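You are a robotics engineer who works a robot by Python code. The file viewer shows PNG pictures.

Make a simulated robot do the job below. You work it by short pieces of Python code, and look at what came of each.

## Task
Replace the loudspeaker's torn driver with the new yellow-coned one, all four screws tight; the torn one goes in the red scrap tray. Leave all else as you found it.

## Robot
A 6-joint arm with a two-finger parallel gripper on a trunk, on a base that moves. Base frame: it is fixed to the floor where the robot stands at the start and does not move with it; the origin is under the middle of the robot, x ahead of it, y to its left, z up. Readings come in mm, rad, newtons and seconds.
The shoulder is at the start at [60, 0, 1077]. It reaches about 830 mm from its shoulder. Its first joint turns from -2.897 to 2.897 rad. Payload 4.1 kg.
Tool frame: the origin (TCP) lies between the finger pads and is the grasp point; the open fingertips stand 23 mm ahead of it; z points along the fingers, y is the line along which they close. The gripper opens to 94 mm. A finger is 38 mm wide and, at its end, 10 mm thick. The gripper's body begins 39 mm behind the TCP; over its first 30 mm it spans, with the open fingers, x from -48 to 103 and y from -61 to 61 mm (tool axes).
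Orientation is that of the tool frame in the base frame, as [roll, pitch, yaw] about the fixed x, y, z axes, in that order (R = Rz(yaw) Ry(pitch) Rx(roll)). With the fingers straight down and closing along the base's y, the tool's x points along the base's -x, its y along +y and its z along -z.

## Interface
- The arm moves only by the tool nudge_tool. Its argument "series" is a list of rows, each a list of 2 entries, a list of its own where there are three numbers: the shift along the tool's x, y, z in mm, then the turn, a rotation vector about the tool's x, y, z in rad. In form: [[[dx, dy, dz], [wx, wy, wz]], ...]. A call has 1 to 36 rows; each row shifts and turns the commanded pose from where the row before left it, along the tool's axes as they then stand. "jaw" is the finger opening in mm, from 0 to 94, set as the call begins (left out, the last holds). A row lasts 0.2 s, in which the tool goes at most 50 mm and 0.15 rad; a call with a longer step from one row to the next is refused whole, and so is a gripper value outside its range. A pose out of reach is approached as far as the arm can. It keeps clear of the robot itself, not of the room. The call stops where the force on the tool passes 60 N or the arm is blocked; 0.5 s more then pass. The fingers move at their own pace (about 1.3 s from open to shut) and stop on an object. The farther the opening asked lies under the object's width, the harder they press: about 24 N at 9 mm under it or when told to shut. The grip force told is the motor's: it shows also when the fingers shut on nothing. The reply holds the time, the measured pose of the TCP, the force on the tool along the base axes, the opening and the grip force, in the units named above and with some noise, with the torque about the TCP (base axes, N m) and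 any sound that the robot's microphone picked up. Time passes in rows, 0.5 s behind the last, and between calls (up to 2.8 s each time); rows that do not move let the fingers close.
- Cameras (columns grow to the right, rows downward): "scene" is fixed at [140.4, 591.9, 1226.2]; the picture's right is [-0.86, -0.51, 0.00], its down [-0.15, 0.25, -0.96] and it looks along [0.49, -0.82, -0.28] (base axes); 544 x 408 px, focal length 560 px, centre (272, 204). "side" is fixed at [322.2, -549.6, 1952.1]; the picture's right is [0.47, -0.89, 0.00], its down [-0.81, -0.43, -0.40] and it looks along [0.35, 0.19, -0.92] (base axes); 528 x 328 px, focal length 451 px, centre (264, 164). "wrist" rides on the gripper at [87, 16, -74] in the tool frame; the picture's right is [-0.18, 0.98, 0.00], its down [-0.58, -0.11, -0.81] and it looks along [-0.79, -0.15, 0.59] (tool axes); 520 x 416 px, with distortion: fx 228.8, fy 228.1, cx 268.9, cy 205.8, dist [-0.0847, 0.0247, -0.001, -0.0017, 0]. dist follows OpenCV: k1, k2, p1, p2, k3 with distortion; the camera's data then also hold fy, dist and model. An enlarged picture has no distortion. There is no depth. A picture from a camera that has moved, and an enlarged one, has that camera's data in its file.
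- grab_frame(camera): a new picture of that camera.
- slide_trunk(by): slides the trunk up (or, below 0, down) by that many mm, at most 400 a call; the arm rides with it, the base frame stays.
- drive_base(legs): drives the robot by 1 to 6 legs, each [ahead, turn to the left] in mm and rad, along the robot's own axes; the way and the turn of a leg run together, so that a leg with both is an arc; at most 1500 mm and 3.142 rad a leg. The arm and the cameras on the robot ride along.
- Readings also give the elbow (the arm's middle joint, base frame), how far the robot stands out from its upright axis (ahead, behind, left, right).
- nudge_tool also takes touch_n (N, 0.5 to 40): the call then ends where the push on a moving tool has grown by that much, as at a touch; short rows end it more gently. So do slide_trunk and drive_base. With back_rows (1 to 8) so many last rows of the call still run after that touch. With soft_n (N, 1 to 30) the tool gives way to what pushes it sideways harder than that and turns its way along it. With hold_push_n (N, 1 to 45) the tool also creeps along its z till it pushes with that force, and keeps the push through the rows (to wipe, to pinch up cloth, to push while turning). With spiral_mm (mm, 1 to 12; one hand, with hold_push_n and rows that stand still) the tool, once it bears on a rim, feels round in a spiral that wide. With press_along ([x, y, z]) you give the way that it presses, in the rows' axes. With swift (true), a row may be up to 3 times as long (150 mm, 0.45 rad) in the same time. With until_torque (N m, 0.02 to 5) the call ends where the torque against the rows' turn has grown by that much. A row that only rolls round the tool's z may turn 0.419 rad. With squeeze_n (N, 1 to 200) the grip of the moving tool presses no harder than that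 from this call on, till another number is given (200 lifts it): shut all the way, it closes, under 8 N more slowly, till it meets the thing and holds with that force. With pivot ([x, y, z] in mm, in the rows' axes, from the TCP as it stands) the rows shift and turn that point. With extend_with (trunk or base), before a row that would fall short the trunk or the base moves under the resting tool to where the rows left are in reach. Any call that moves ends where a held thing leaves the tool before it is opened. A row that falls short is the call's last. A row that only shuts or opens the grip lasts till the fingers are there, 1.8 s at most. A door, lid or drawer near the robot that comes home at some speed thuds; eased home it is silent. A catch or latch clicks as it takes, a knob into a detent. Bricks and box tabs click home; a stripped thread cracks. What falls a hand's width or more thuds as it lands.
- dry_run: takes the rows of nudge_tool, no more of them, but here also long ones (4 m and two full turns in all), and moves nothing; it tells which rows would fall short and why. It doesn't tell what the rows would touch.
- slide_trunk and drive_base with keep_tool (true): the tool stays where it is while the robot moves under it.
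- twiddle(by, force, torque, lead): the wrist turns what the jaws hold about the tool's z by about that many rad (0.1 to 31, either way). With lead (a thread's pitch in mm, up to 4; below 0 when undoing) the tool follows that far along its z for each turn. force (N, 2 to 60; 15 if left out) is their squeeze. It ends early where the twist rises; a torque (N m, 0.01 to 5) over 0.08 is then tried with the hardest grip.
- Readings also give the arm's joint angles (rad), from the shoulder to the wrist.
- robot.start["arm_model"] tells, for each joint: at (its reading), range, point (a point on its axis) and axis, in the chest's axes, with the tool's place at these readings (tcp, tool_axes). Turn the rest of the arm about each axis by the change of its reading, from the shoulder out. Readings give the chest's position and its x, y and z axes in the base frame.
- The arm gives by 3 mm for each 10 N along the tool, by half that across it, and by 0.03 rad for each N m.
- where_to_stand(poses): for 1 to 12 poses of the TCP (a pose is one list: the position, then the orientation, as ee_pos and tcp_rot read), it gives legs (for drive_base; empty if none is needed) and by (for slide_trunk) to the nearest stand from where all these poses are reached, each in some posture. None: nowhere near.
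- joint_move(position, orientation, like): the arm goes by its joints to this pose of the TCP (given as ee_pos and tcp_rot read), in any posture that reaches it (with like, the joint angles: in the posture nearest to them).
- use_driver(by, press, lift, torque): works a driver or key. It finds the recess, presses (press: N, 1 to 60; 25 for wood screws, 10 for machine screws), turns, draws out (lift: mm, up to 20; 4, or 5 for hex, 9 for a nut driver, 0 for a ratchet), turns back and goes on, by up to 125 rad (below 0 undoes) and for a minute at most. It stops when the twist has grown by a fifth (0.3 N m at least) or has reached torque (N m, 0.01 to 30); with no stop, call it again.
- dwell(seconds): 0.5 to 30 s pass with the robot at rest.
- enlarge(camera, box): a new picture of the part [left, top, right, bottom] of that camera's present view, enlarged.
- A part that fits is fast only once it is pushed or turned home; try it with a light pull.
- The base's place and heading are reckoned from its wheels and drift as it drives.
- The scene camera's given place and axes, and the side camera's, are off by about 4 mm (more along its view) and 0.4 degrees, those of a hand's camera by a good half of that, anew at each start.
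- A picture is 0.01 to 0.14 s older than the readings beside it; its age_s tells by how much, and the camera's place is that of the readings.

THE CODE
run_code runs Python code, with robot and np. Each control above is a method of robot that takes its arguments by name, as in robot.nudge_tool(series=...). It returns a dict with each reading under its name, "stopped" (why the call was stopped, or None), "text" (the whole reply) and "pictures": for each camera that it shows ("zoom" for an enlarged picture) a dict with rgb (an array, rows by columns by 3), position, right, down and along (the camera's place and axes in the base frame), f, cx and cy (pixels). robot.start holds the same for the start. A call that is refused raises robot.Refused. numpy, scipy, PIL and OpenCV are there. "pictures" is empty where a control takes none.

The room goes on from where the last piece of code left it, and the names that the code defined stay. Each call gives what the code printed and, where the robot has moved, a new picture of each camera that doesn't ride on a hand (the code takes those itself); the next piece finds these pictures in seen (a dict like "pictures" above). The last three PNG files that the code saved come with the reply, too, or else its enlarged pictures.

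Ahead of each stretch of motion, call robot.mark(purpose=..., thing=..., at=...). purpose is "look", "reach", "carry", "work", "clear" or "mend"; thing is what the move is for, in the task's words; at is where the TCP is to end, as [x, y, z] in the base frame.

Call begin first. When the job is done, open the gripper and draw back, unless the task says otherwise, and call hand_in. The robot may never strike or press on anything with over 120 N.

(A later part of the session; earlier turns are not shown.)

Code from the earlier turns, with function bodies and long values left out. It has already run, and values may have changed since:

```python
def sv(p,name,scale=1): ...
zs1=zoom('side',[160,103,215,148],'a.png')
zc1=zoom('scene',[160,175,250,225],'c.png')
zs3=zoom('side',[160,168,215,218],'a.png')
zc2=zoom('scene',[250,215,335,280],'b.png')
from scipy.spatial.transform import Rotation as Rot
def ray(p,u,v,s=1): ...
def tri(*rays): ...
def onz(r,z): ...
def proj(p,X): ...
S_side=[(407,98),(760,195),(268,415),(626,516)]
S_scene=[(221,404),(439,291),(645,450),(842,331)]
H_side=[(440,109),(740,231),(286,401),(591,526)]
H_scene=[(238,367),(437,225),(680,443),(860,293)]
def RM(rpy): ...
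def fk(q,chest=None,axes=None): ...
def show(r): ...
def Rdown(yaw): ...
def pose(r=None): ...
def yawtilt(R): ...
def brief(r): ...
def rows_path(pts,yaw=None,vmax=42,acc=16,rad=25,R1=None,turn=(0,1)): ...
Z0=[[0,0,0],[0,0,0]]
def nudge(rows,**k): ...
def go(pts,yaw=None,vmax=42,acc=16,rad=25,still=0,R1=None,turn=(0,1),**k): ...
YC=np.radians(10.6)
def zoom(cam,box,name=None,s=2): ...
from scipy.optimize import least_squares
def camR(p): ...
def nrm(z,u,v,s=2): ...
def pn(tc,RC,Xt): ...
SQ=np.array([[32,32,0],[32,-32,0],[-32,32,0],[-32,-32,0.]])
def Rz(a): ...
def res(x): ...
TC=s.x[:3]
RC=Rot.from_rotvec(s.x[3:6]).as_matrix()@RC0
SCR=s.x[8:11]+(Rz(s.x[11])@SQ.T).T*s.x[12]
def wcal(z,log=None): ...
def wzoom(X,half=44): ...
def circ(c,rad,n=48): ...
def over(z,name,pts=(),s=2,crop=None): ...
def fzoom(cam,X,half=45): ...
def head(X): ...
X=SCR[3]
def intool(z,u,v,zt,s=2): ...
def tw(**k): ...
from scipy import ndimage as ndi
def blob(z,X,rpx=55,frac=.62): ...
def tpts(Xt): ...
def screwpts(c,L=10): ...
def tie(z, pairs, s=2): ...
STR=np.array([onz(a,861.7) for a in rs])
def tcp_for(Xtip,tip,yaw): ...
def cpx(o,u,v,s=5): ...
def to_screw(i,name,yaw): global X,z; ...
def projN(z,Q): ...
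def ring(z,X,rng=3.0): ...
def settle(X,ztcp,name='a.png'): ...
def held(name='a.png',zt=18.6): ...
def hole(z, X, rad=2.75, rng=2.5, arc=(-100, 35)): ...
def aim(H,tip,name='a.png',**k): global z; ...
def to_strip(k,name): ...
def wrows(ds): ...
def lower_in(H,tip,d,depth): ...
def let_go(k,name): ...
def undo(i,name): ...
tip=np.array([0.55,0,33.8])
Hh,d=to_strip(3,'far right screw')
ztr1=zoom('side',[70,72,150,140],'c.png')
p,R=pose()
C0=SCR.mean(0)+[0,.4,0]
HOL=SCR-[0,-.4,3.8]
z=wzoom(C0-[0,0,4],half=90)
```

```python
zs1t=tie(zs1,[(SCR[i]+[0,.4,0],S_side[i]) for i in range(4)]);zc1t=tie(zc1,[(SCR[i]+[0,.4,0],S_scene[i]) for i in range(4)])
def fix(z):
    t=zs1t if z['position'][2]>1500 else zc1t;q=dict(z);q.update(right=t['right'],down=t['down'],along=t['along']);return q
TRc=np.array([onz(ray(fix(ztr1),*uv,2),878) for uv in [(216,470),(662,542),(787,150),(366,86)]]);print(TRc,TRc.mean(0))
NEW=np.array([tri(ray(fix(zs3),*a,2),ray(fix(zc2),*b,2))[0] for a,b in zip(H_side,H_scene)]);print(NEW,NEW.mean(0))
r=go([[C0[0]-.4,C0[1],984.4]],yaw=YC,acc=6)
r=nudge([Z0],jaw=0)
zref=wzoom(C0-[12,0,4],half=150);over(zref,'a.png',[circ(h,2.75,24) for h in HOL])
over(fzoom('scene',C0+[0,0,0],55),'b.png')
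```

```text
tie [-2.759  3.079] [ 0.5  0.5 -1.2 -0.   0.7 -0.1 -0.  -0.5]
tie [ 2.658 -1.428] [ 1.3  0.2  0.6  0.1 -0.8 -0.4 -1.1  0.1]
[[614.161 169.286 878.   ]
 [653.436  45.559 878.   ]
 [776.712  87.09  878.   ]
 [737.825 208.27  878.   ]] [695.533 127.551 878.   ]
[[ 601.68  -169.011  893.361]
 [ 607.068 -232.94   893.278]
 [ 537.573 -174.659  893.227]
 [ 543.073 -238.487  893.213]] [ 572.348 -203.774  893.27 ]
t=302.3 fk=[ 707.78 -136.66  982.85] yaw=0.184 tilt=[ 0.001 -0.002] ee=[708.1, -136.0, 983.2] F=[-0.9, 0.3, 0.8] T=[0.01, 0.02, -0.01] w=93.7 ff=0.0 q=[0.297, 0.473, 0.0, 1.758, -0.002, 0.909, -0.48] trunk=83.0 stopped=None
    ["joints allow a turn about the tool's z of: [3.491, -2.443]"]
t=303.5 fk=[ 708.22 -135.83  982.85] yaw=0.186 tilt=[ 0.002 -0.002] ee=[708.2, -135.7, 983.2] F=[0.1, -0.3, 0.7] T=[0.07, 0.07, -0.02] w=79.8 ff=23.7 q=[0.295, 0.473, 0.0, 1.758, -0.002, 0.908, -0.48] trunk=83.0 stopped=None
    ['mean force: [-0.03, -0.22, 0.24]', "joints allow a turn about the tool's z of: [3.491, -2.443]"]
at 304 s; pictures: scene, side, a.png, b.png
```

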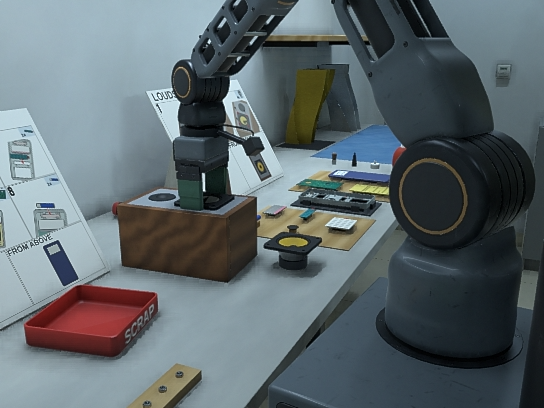

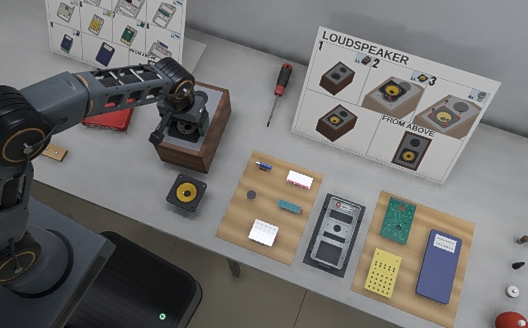

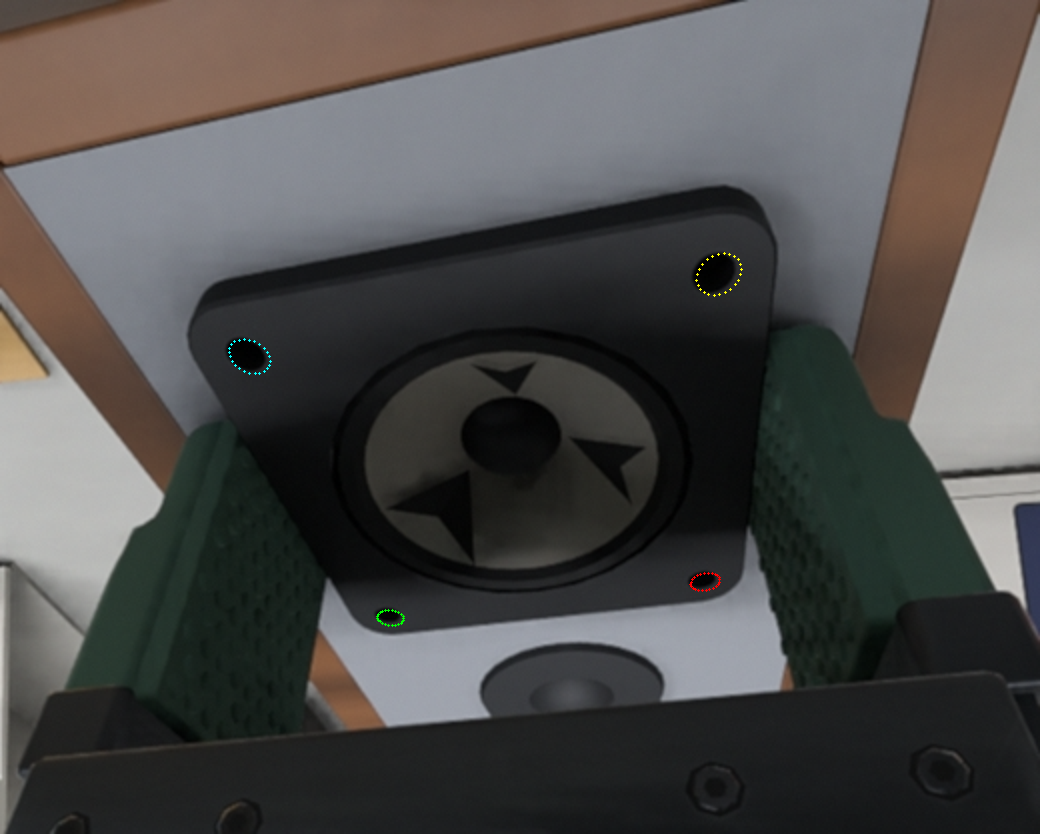

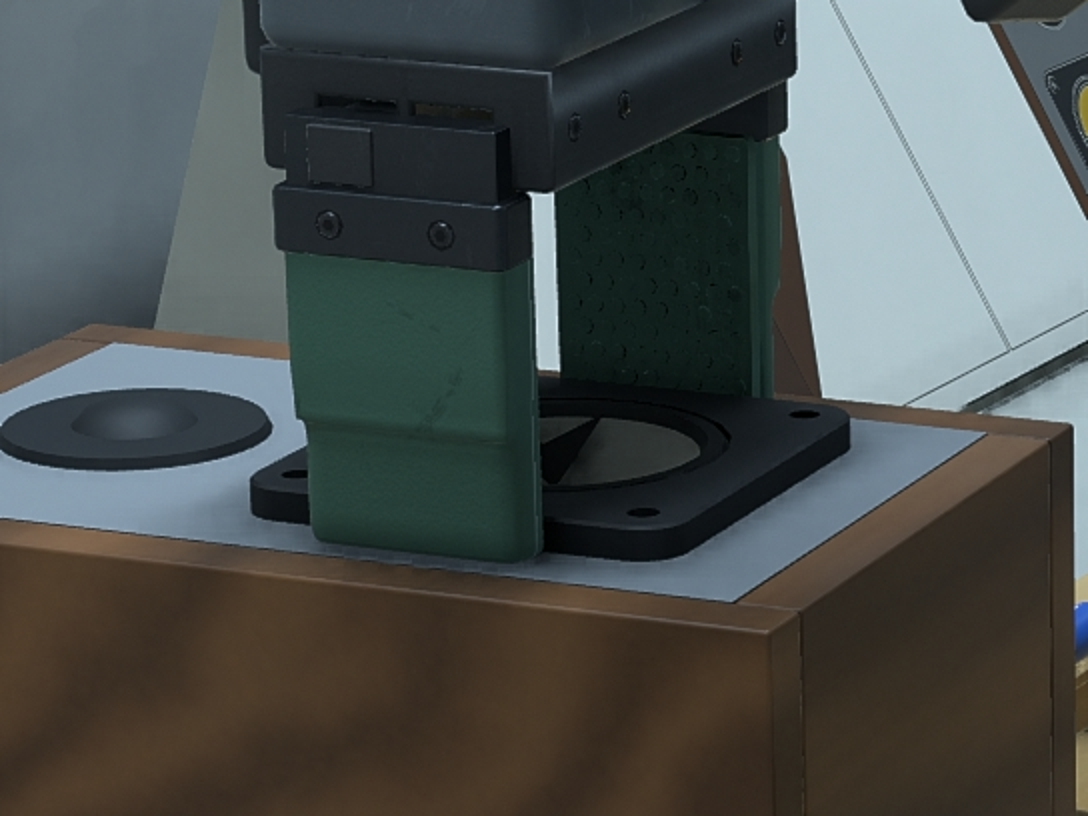

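```python
robot.mark(purpose='carry',thing='torn driver',at=[695,127,913])
r=nudge(wrows([[0,0,a] for a in (2,5,9,13,14,10,4)]))
over(fzoom('scene',C0+[0,0,15],60),'b.png')
```

```text
t=305.2 fk=[ 709.13 -136.13 1040.71] yaw=0.186 tilt=[ 0.005 -0.003] ee=[709.3, -134.1, 1041.2] F=[0.0, -0.3, -3.5] T=[-0.02, -0.02, -0.02] w=79.8 ff=23.7 q=[0.295, 0.389, 0.0, 1.695, -0.002, 1.052, -0.48] trunk=83.0 stopped=None
    ["joints allow a turn about the tool's z of: [3.491, -2.443]"]
at 305 s; pictures: scene, side, b.png
```

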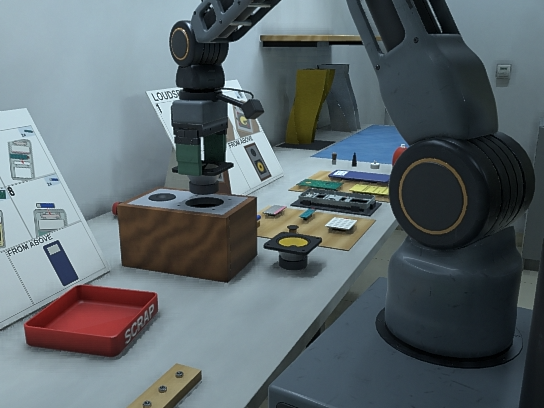

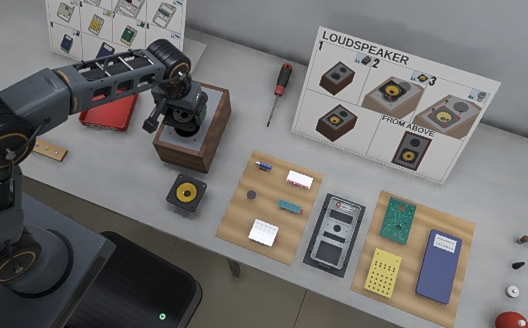

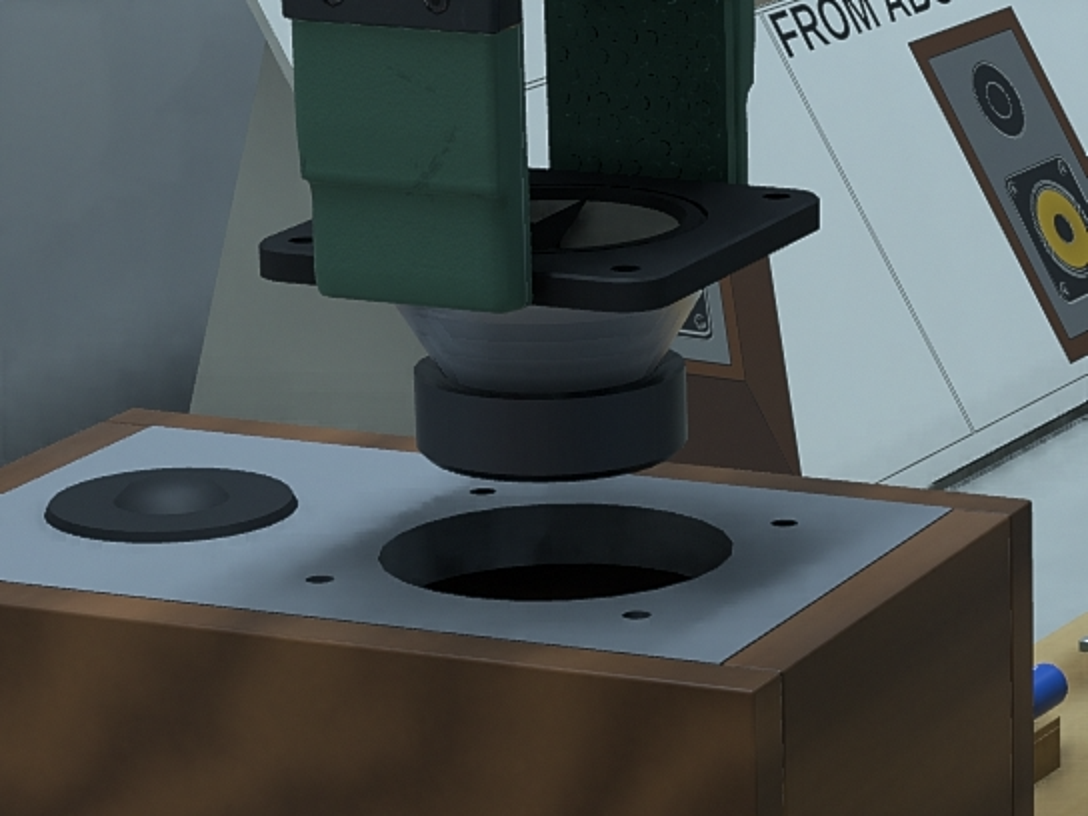

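```python
r=go([[696,127.5,1043],[695.5,127.5,920]],yaw=0.31,rad=75,vmax=40,acc=13)
r=nudge(wrows([[0,0,-a] for a in [2,2]+[1.1]*9]),touch_n=2.5)
over(fzoom('scene',[695,127,890],80),'b.png')
zcab_s=fzoom('side',C0-[0,0,10],44);over(fix(zcab_s),'a.png',[circ(h-[0,0,6],2.5,12) for h in HOL])
zcab_c=fzoom('scene',C0-[0,0,10],45);over(fix(zcab_c),'c.png',[circ(h-[0,0,6],2.5,12) for h in HOL])
```

```text
t=308.3 fk=[694.71 128.72 919.43] yaw=0.303 tilt=[-0.002 -0.001] ee=[694.3, 131.0, 918.8] F=[-0.5, -0.5, -3.5] T=[0.02, -0.02, -0.02] w=79.8 ff=23.9 q=[-0.293, 0.559, 0.0, 1.847, 0.0, 0.738, -0.01] trunk=83.0 stopped=None
    ["joints allow a turn about the tool's z of: [2.967, -2.967]"]
t=309.6 fk=[695.06 127.89 915.58] yaw=0.303 tilt=[-0.001 -0.   ] ee=[693.6, 129.8, 915.7] F=[-0.3, 0.1, -2.4] T=[0.03, 0.0, 0.01] w=79.8 ff=24.1 q=[-0.291, 0.567, 0.0, 1.848, 0.0, 0.728, -0.012] trunk=83.0 stopped=stopped in row 4: the force on the tool changed by as much as was asked; the commanded pose now lies on the row's line, as far along as the tool got
    ["joints allow a turn about the tool's z of: [2.967, -2.967]", "stopped in row 4: the force on the tool changed by as much as was asked; the commanded pose now lies on the row's line, as far along as the tool got"]
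at 310 s; pictures: scene, side, b.png, a.png, c.png
```

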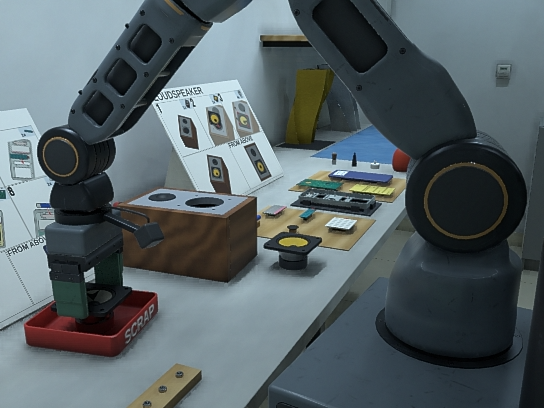

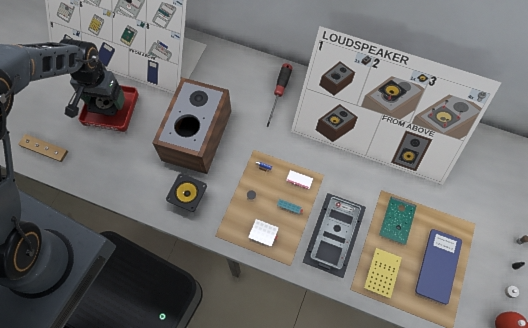

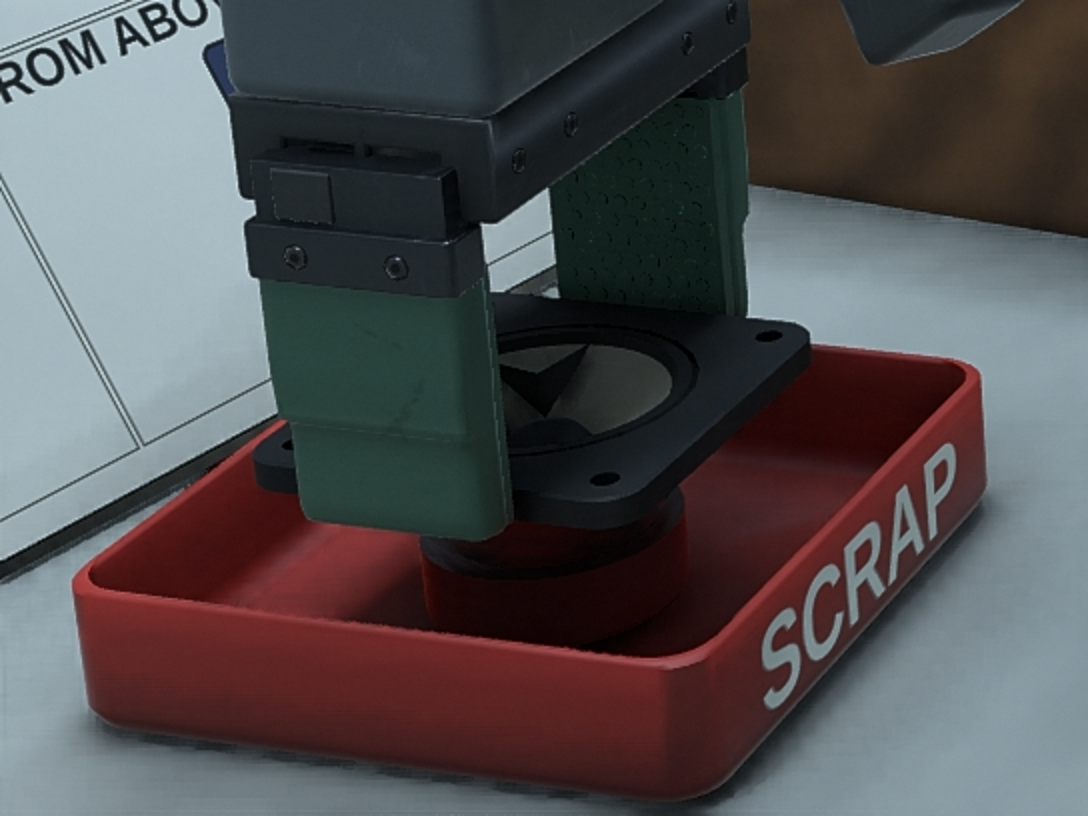

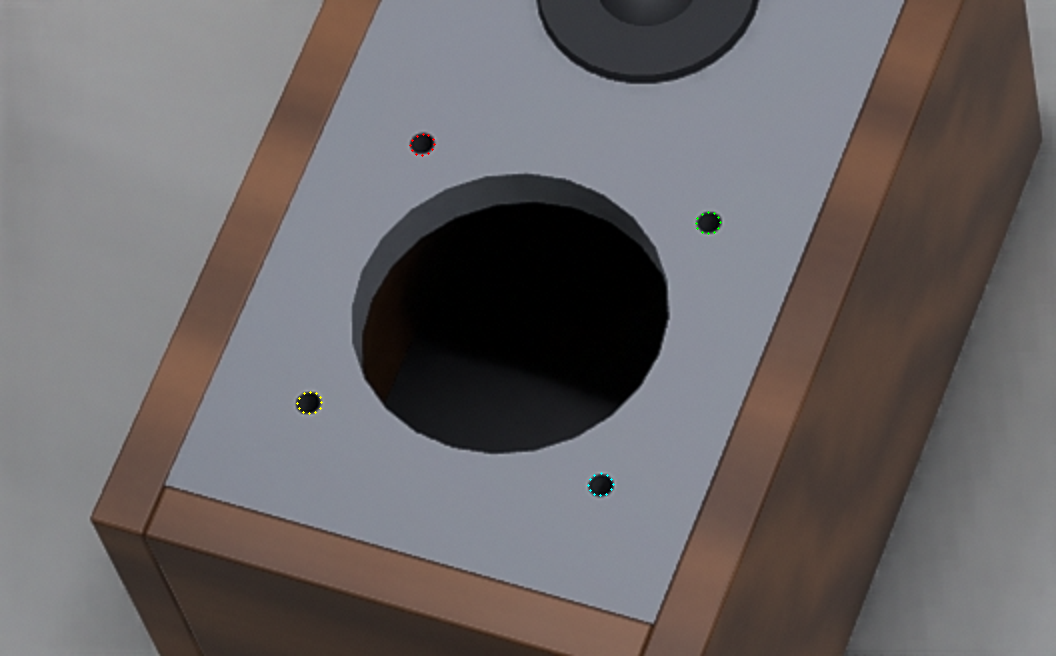

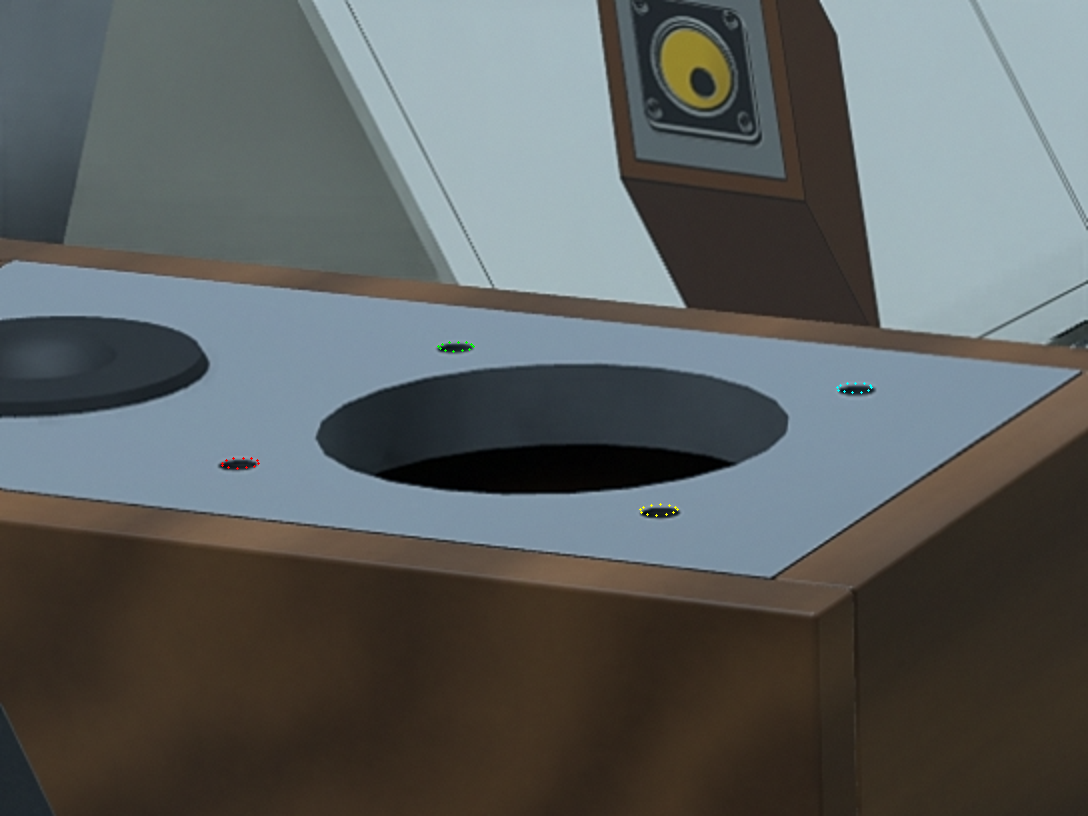

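```python
print(onz(ray(fix(zcab_s),92,519,2),960),onz(ray(fix(zcab_s),166,487,2),960),onz(ray(fix(zcab_s),654,623,2),960))
robot.mark(purpose='clear',thing='torn driver',at=[695,128,950])
r=nudge([Z0],jaw=94)
N0=NEW.mean(0);YN=np.radians(4.95)
robot.mark(purpose='reach',thing='new yellow-coned driver',at=[572,-204,911])
p,R=pose()
r=go([[p[0],p[1],975],[590,-70,1005],[N0[0],N0[1],990],[N0[0],N0[1],924]],yaw=YN,rad=38,turn=(0.08,0.9))
def sqfit(C,yaw,zt,name='a.png',idx=(0,1,2,3),rad=2.75,rng=3):
    H=np.r_[C[:2],zt]+(Rz(yaw)@SQ.T).T;Q=[]
    for i in idx:
        zz=wzoom(H[i]);h,q=hole(zz,H[i],rad=rad,rng=rng,arc=(-174,174));Q.append(h);print(i,h,round(q,2))
    Q=np.array(Q);S_=SQ[list(idx)];a=S_-S_.mean(0);b=Q-Q.mean(0)
    th=np.arctan2((a[:,0]*b[:,1]-a[:,1]*b[:,0]).sum(),(a[:,:2]*b[:,:2]).sum());sc_=np.linalg.norm(b)/np.linalg.norm(a)
    c=Q.mean(0)-Rz(th)@S_.mean(0);print('centre',c,'yaw',round(th,4),'scale',round(sc_,4))
    if name: over(wzoom(c-[8,0,0],half=115),name,[circ(h,rad,24) for h in Q])
    return c,th,sc_
c,th,sc_=sqfit(N0,YN,893.3)
```

```text
[626.663 -84.868 960.   ] [639.816 -94.246 960.   ] [ 659.86  -198.368  960.   ]
t=310.3 fk=[695.06 127.89 915.58] yaw=0.303 tilt=[-0.001 -0.   ] ee=[693.6, 129.9, 915.7] F=[-0.1, 0.5, -0.1] T=[0.01, 0.0, 0.03] w=93.7 ff=0.0 q=[-0.291, 0.567, 0.0, 1.848, 0.0, 0.728, -0.012] trunk=83.0 stopped=None
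    ['mean force: [-0.46, -0.13, -0.38]', "joints allow a turn about the tool's z of: [2.967, -2.967]"]
t=313.6 fk=[ 574.73 -204.41  924.25] yaw=0.093 tilt=[-0.005 -0.003] ee=[574.6, -201.6, 923.8] F=[-1.2, 0.4, 0.7] T=[0.01, 0.05, 0.0] w=93.7 ff=0.0 q=[0.579, 0.368, 0.0, 2.155, -0.009, 0.621, -0.665] trunk=83.0 stopped=None
    ["joints allow a turn about the tool's z of: [3.665, -2.269]"]
0 [ 603.588 -169.173  893.3  ] 0.45
1 [ 609.23  -233.334  893.3  ] 0.45
2 [ 539.427 -174.855  893.3  ] 0.21
3 [ 545.349 -239.256  893.3  ] 0.28
centre [ 574.398 -204.154  893.3  ] yaw 0.09 scale 1.0064
at 314 s; pictures: scene, side, a.png
```

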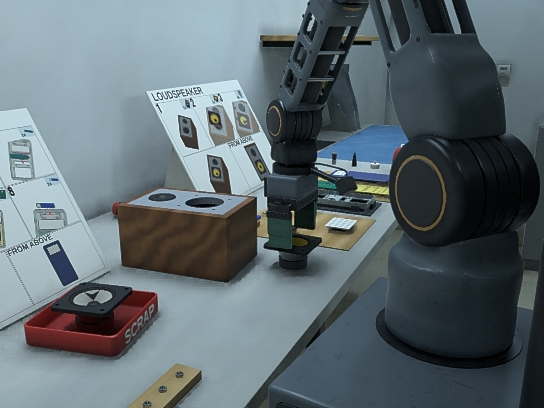

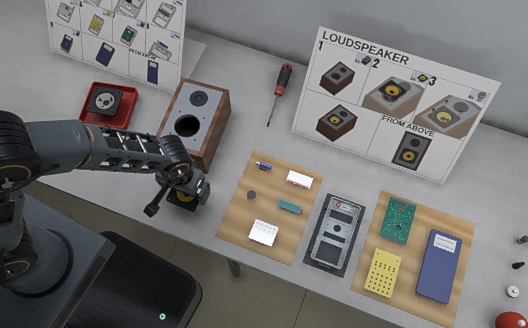

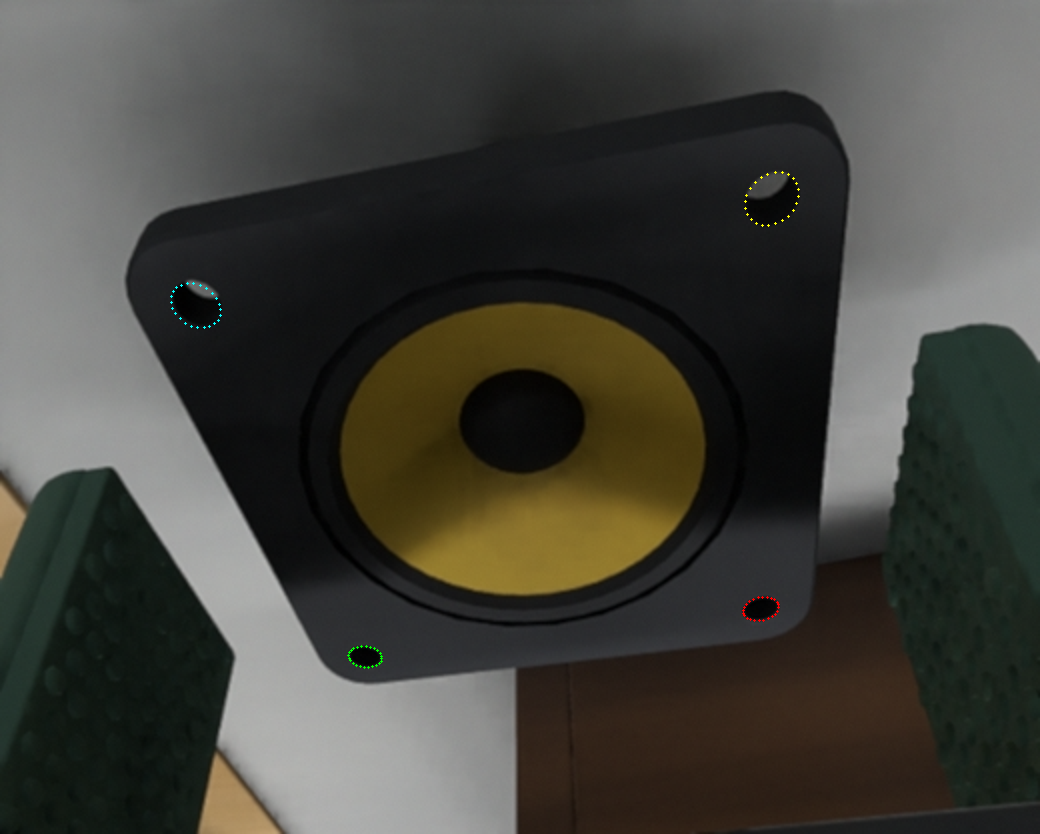

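```python
r=go([[573.7,-204.1,912.3]],yaw=0.09,acc=6)
r=nudge([Z0],jaw=0)
c,th,sc_=sqfit([573.7,-204.1],0.09,894.1)
p,R=pose();print(R.T@(c-p),th-yawtilt(R)[0])
over(fzoom('scene',c,55),'b.png')
```

```text
t=314.7 fk=[ 572.13 -204.1   911.79] yaw=0.091 tilt=[0.002 0.002] ee=[573.0, -202.6, 912.3] F=[-0.1, -0.1, -0.4] T=[0.02, -0.02, 0.01] w=93.7 ff=0.1 q=[0.586, 0.394, 0.0, 2.168, 0.005, 0.579, -0.681] trunk=83.0 stopped=None
    ["joints allow a turn about the tool's z of: [3.665, -2.269]"]
t=315.9 fk=[ 571.97 -203.99  912.15] yaw=0.091 tilt=[0.001 0.002] ee=[572.9, -202.7, 912.7] F=[-0.1, 0.8, 1.0] T=[-0.01, 0.01, 0.02] w=79.8 ff=24.0 q=[0.586, 0.393, 0.0, 2.168, 0.005, 0.581, -0.681] trunk=83.0 stopped=None
    ['mean force: [0.0, 0.15, 0.0]', "joints allow a turn about the tool's z of: [3.665, -2.269]"]
0 [ 601.054 -169.473  894.1  ] 0.45
1 [ 606.327 -232.734  894.1  ] 0.45
2 [ 537.833 -174.906  894.1  ] 0.25
3 [ 543.466 -238.447  894.1  ] 0.33
centre [ 572.17 -203.89  894.1 ] yaw 0.087 scale 0.9916
[-0.179  0.044 18.055] -0.003992600614809161
at 316 s; pictures: scene, side, a.png, b.png
```

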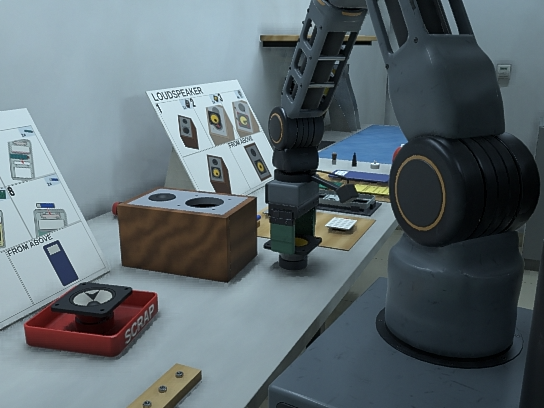

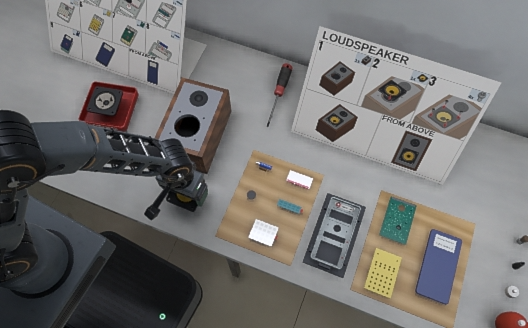

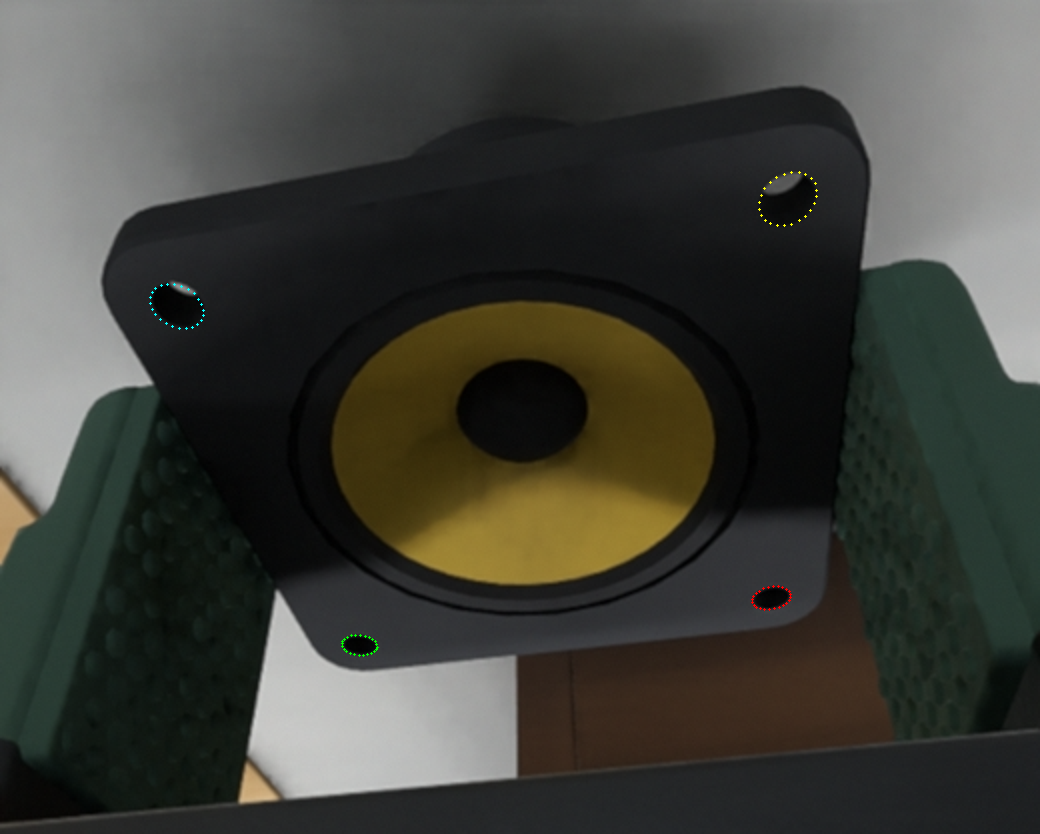

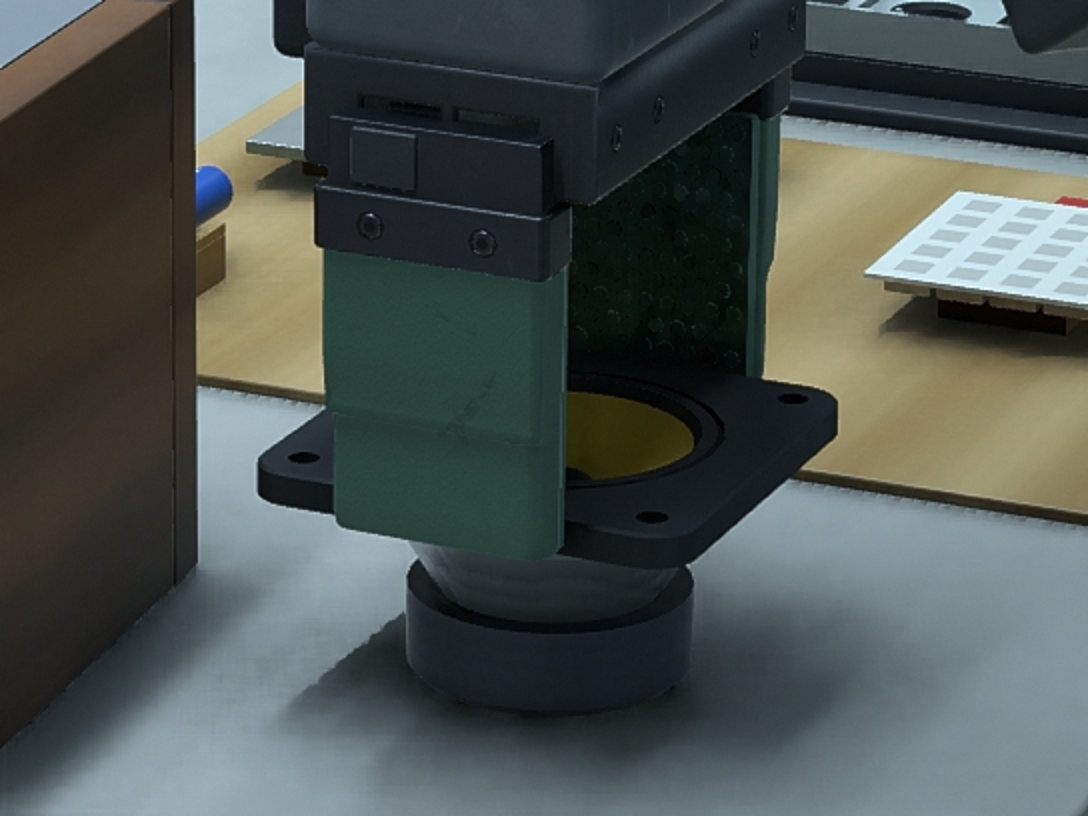

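```python
robot.mark(purpose='carry',thing='new yellow-coned driver',at=[707,-136,985])
p,R=pose()
g=tcp_for([C0[0],C0[1],966+27],np.array([-.8,0,18.7]),YC)
r=go([[p[0]-3,p[1],1052],[g[0],g[1],1052],g],yaw=YC,rad=32,vmax=36,acc=11,turn=(0.3,0.9))
zH=wzoom(C0-[25,0,10],half=150);over(zH,'a.png',[circ(h-[0,0,6],2.5,16) for h in HOL])
over(fix(fzoom('scene',C0+[0,0,5],50)),'b.png',[circ(h+[0,0,27],2.75,12) for h in HOL])
```

```text
t=318.7 fk=[ 706.32 -135.92 1011.68] yaw=0.179 tilt=[-0.  0.] ee=[706.3, -133.7, 1010.8] F=[0.2, -0.9, -3.0] T=[-0.03, 0.01, 0.0] w=79.8 ff=23.4 q=[0.297, 0.424, 0.0, 1.737, 0.0, 0.981, -0.476] trunk=83.0 stopped=None
    ["joints allow a turn about the tool's z of: [3.491, -2.443]"]
at 319 s; pictures: scene, side, a.png, b.png
```

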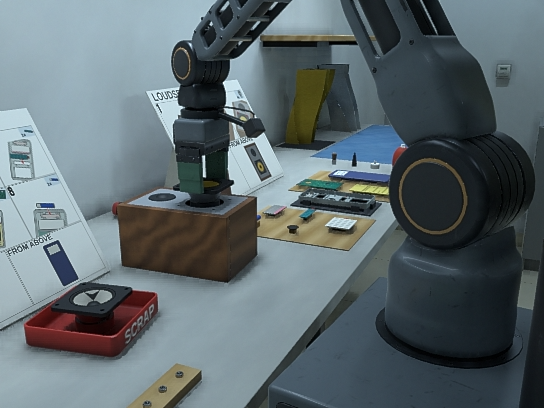

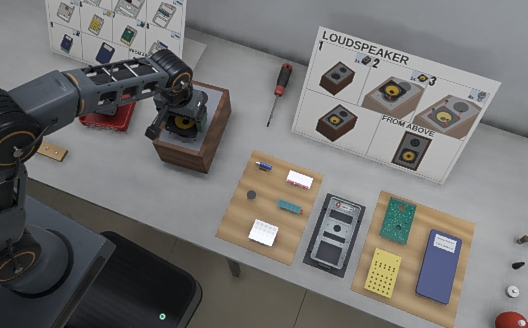

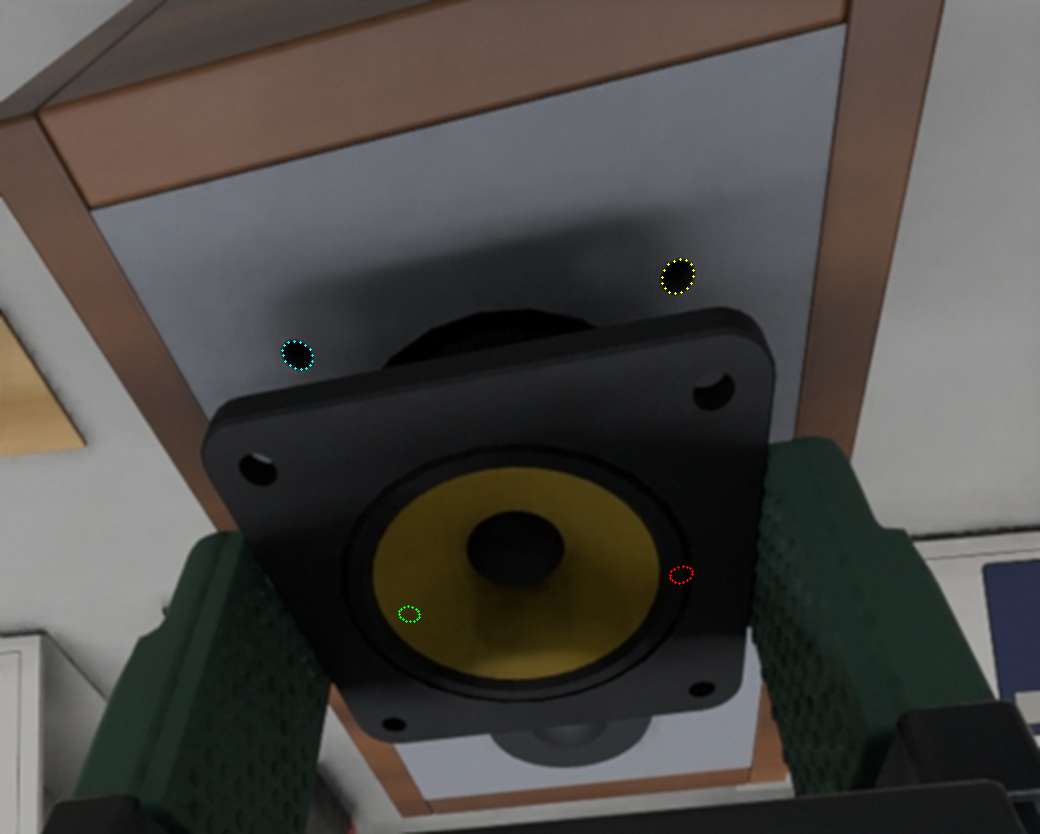

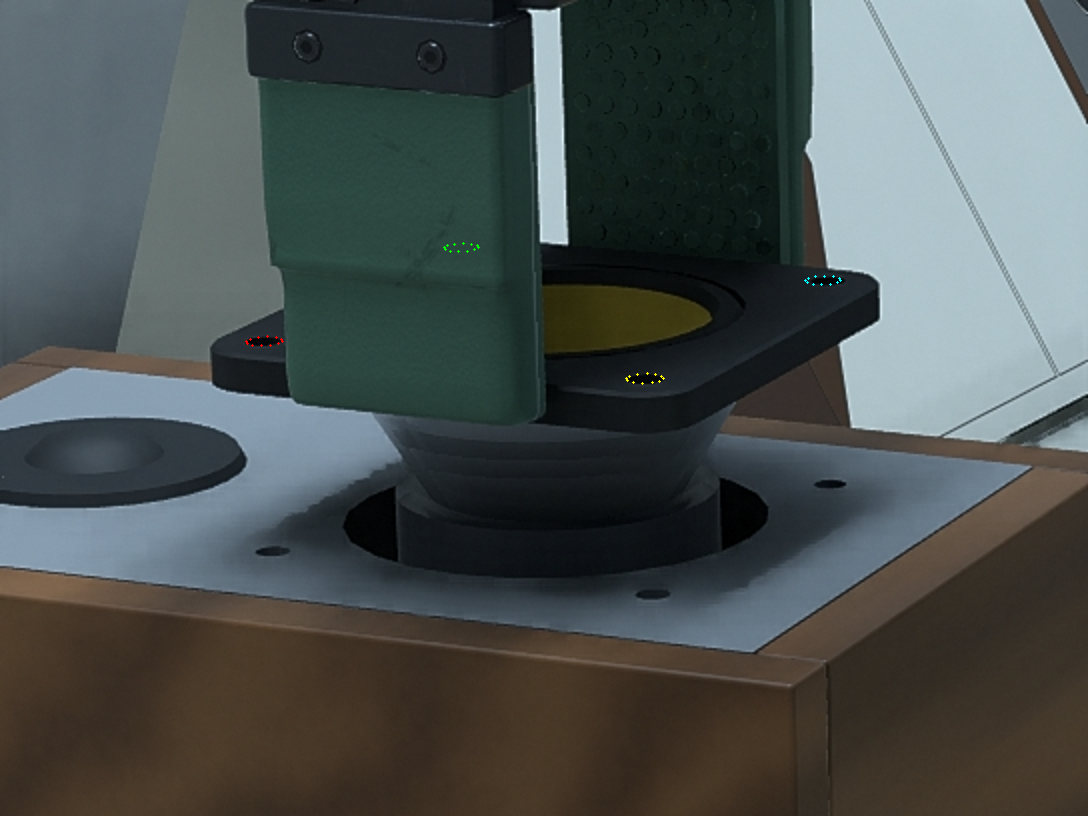

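```python
def corner(z,X,sx,sy,yaw,rng=2.0):
    # baffle corner: grey inside, brown frame outside; (sx,sy) point outward
    a=z['rgb'].astype(float);g=ndi.gaussian_filter(a[...,2],.8)
    Rr=Rz(yaw);ex=Rr[:,0]*sx;ey=Rr[:,1]*sy;t=np.linspace(1.5,12,22)[:,None]
    E=np.r_[-t*ey,-t*ex];N=np.r_[np.tile(ex,(22,1)),np.tile(ey,(22,1))]
    best=np.array(X,float)
    for rr,stp in ((rng,.1),(.12,.02)):
        b=np.arange(-rr,rr+1e-6,stp);dx,dy=np.meshgrid(b,b);C=best+np.c_[dx.ravel(),dy.ravel(),0*dx.ravel()]
        def samp(q):
            uv=projN(z,C[:,None,:]+(E+N*q)[None]);return ndi.map_coordinates(g,[uv[...,1]-.5,uv[...,0]-.5],order=1,mode='nearest')
        sc_=(samp(-.12)-samp(.12)).mean(1);best=C[np.argmax(sc_)]
    return best,sc_.max()
def cabpt(v,z=960): return np.r_[C0[:2],z]+Rz(YC)@np.r_[v,0]
def nearcorners():
    o=[]
    for sy in (1,-1):
        X=cabpt([-58.3,53*sy]);k,q=corner(wzoom(X),X,-1,sy,YC);o.append(k);print('corner',k,round(q,1))
    return np.array(o)
def pairframe(A):
    m=A.mean(0);d=A[0]-A[1];return m,np.arctan2(-d[0],d[1]),np.linalg.norm(d)
K=nearcorners()
Hn=np.array([hole(wzoom(HOL[i]-[0,0,6]),HOL[i]-[0,0,6],rad=2.5,arc=(-174,174))[0] for i in (2,3)])
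print(pairframe(K),pairframe(Hn));print(Rz(-pairframe(K)[1])@(Hn.mean(0)-K.mean(0)))
def hole2(z,X,rad=2.75,rng=1.5):
    # rim of a flange hole, whether what shows through it is darker or brighter
    g=np.log(ndi.gaussian_filter(z['rgb'].astype(float).mean(2),.9)+5);U=circ([0,0,0],1,60);best=np.array(X,float)
    for rr,stp in ((rng,.1),(.12,.02)):
        b=np.arange(-rr,rr+1e-6,stp);dx,dy=np.meshgrid(b,b);C=best+np.c_[dx.ravel(),dy.ravel(),0*dx.ravel()]
        def samp(q):
            uv=projN(z,C[:,None,:]+U[None]*q);return ndi.map_coordinates(g,[uv[...,1]-.5,uv[...,0]-.5],order=1,mode='nearest')
        sc_=np.sqrt(np.abs(samp(rad+.14)-samp(rad-.14))).mean(1);best=C[np.argmax(sc_)]
    return best,sc_.max()
def flange_in_tool(c0):
    p,R=pose();obs=[]
    for i in range(4):
        Xt=np.array(c0)+SQ[i]*[-1,1,0];Xw=tpts(Xt)[0];h,q=hole2(wzoom(Xw),Xw);obs.append(pn(TC,RC,R.T@(h-p)))
    def f(x): return np.concatenate([(pn(TC,RC,x[:3]+Rot.from_rotvec(x[3:]).as_matrix()@(SQ[i]*[-1,1,0]))-obs[i])*1300 for i in range(4)])
    s_=least_squares(f,np.r_[c0,0,0,0],x_scale='jac');print('flange in tool',s_.x[:3],s_.x[3:]*1000,s_.fun.round(1));return s_.x
FT=flange_in_tool([-.8,0,18.7])
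print(tpts(FT[:3]))
```

```text
corner [640.545 -94.043 960.   ] 81.9
corner [ 659.843 -198.274  960.   ] 72.9
(array([ 650.194, -146.159,  960.   ]), np.float64(0.18308093835214076), np.float64(106.00272333527482)) (array([ 675.788, -141.427,  960.025]), np.float64(0.18181341764205033), np.float64(64.07938199338773))
[26.027 -0.007  0.025]
flange in tool [-0.86  -0.051 18.726] [-0.905  3.062  3.936] [ 0.2 -0.1 -0.2  0.1 -0.1  0.1  0.  -0.1]
[[ 707.164 -135.816  992.953]]
at 319 s; pictures: 200_zoom.png, 201_zoom.png, 202_zoom.png
```

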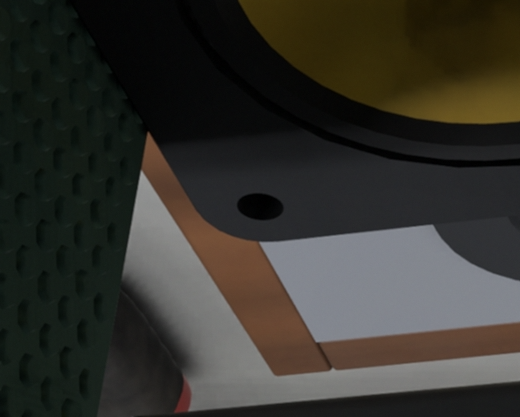

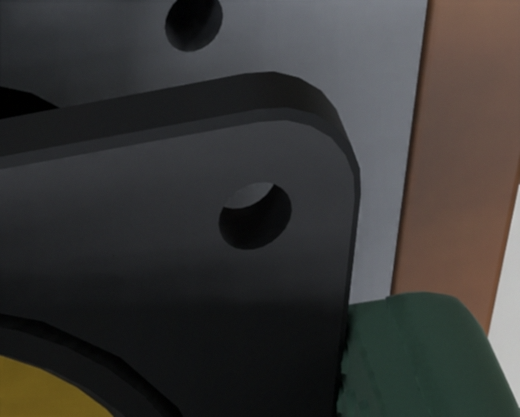

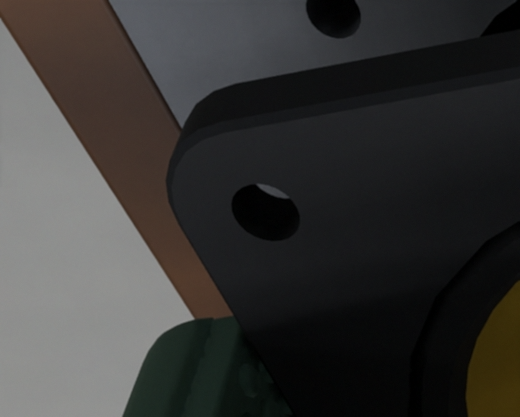

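```python
def seat_err():
    K=nearcorners();m,th,L=pairframe(K);p,R=pose();o=p+R@TC;K=o+(K-o)*106.0/L;m,th,L_=pairframe(K)
    c=m+Rz(th)@[58,0,6];f=tpts(FT[:3])[0];fy=yawtilt(R)[0]-FT[5]
    print('L',round(L,2),'seat',c,'err',c-f,'yaw err',round(th-fy,4));return c-f,th-fy
d,dy=seat_err()
rows=wrows([[d[0]*a,d[1]*a,(d[2]+2.5)*a] for a in (.2,.33,.27,.14,.06)])
for k in (0,1): rows[k][1]=[0,0,-dy/2]
r=nudge(rows)
d,dy=seat_err()
over(fix(fzoom('scene',C0+[0,0,0],50)),'b.png',[circ(h+[0,0,-d[2]],2.75,12) for h in HOL])
```

```text
corner [640.545 -94.043 960.   ] 77.3
corner [ 659.843 -198.274  960.   ] 66.3
L 106.0 seat [ 707.224 -135.599  966.003] err [  0.059   0.217 -26.95 ] yaw err 0.0079
t=320.0 fk=[ 707.06 -135.18  987.01] yaw=0.188 tilt=[-0.  0.] ee=[708.5, -134.7, 986.2] F=[0.1, 0.0, -3.1] T=[0.0, 0.0, -0.01] w=79.8 ff=23.6 q=[0.295, 0.464, 0.0, 1.758, 0.0, 0.92, -0.483] trunk=83.0 stopped=None
    ["joints allow a turn about the tool's z of: [3.491, -2.443]"]
corner [640.705 -93.863 960.   ] 88.0
corner [ 660.103 -198.374  960.   ] 76.1
L 106.3 seat [ 707.34  -135.508  966.279] err [-0.569 -0.438 -2.005] yaw err -0.0007
at 320 s; pictures: scene, side, b.png
```

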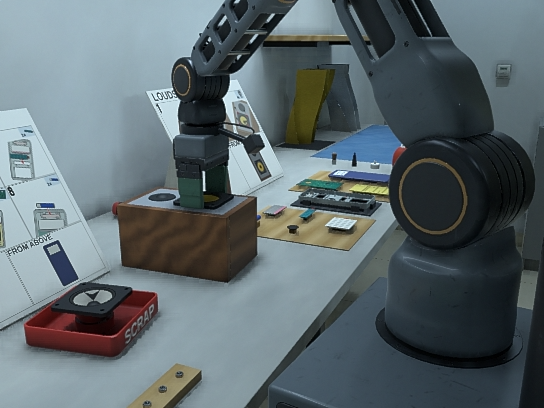

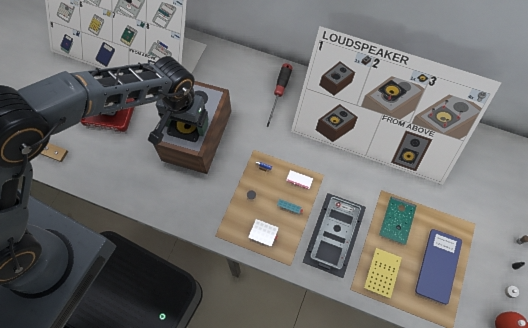

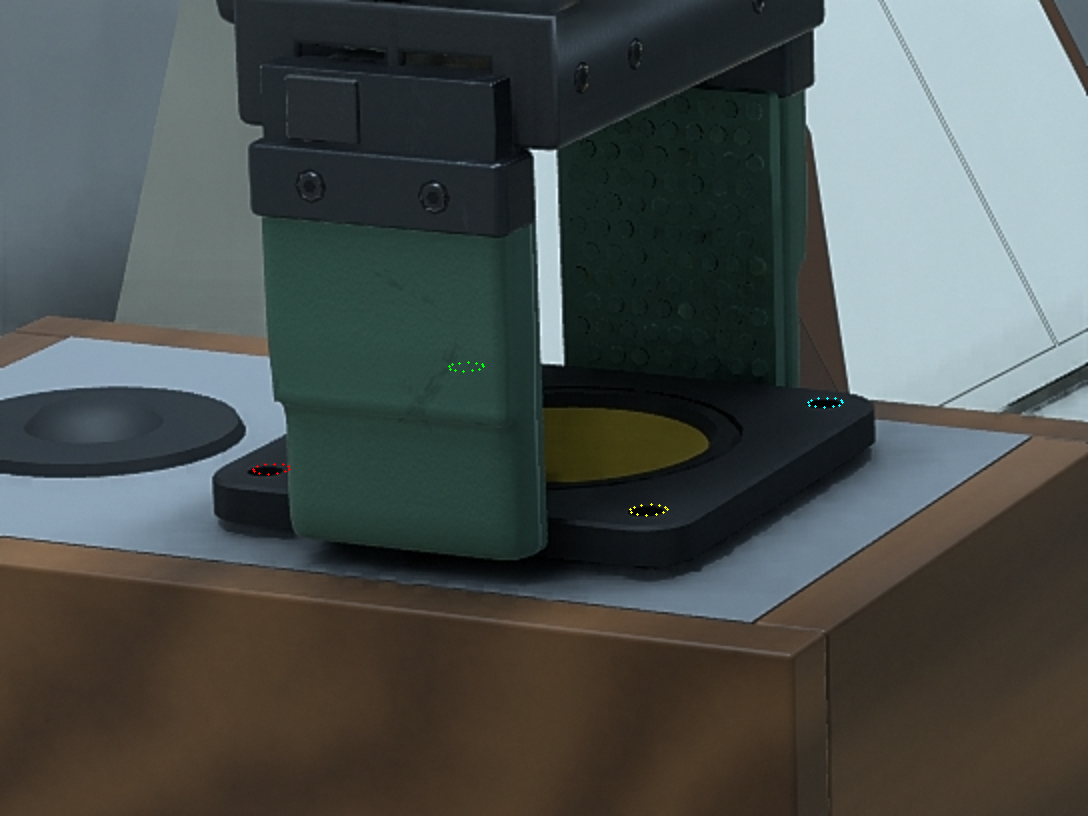

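```python
r=nudge(wrows([[d[0]*.85,d[1]*.85,-.5]]+[[0,0,-.5]]*7),touch_n=3)
FT=flange_in_tool(FT[:3]);d,dy=seat_err()
over(fix(fzoom('scene',C0+[0,0,0],45)),'b.png',[circ(h,2.75,12) for h in HOL])
X=HOL[2];over(wzoom(X),'a.png',[],s=6,crop=(X,70))
```

```text
t=321.8 fk=[ 706.9  -136.29  984.3 ] yaw=0.190 tilt=[0.002 0.001] ee=[707.5, -135.3, 984.3] F=[0.6, 0.5, -0.7] T=[0.05, 0.08, 0.02] w=79.8 ff=24.1 q=[0.298, 0.468, 0.0, 1.761, 0.002, 0.911, -0.489] trunk=83.0 stopped=None
    ["joints allow a turn about the tool's z of: [3.491, -2.443]"]
flange in tool [-0.866 -0.061 18.682] [-1.277  3.551  3.896] [ 0.2 -0.  -0.2 -0.  -0.1  0.   0.1  0. ]
corner [640.585 -94.323 960.   ] 85.9
corner [ 660.023 -198.174  960.   ] 75.6
L 105.65 seat [ 707.421 -135.604  965.682] err [-0.379  0.562  0.068] yaw err -0.001
a.png crop origin [184. 145.] scale 6
at 322 s; pictures: scene, side, b.png, a.png
```

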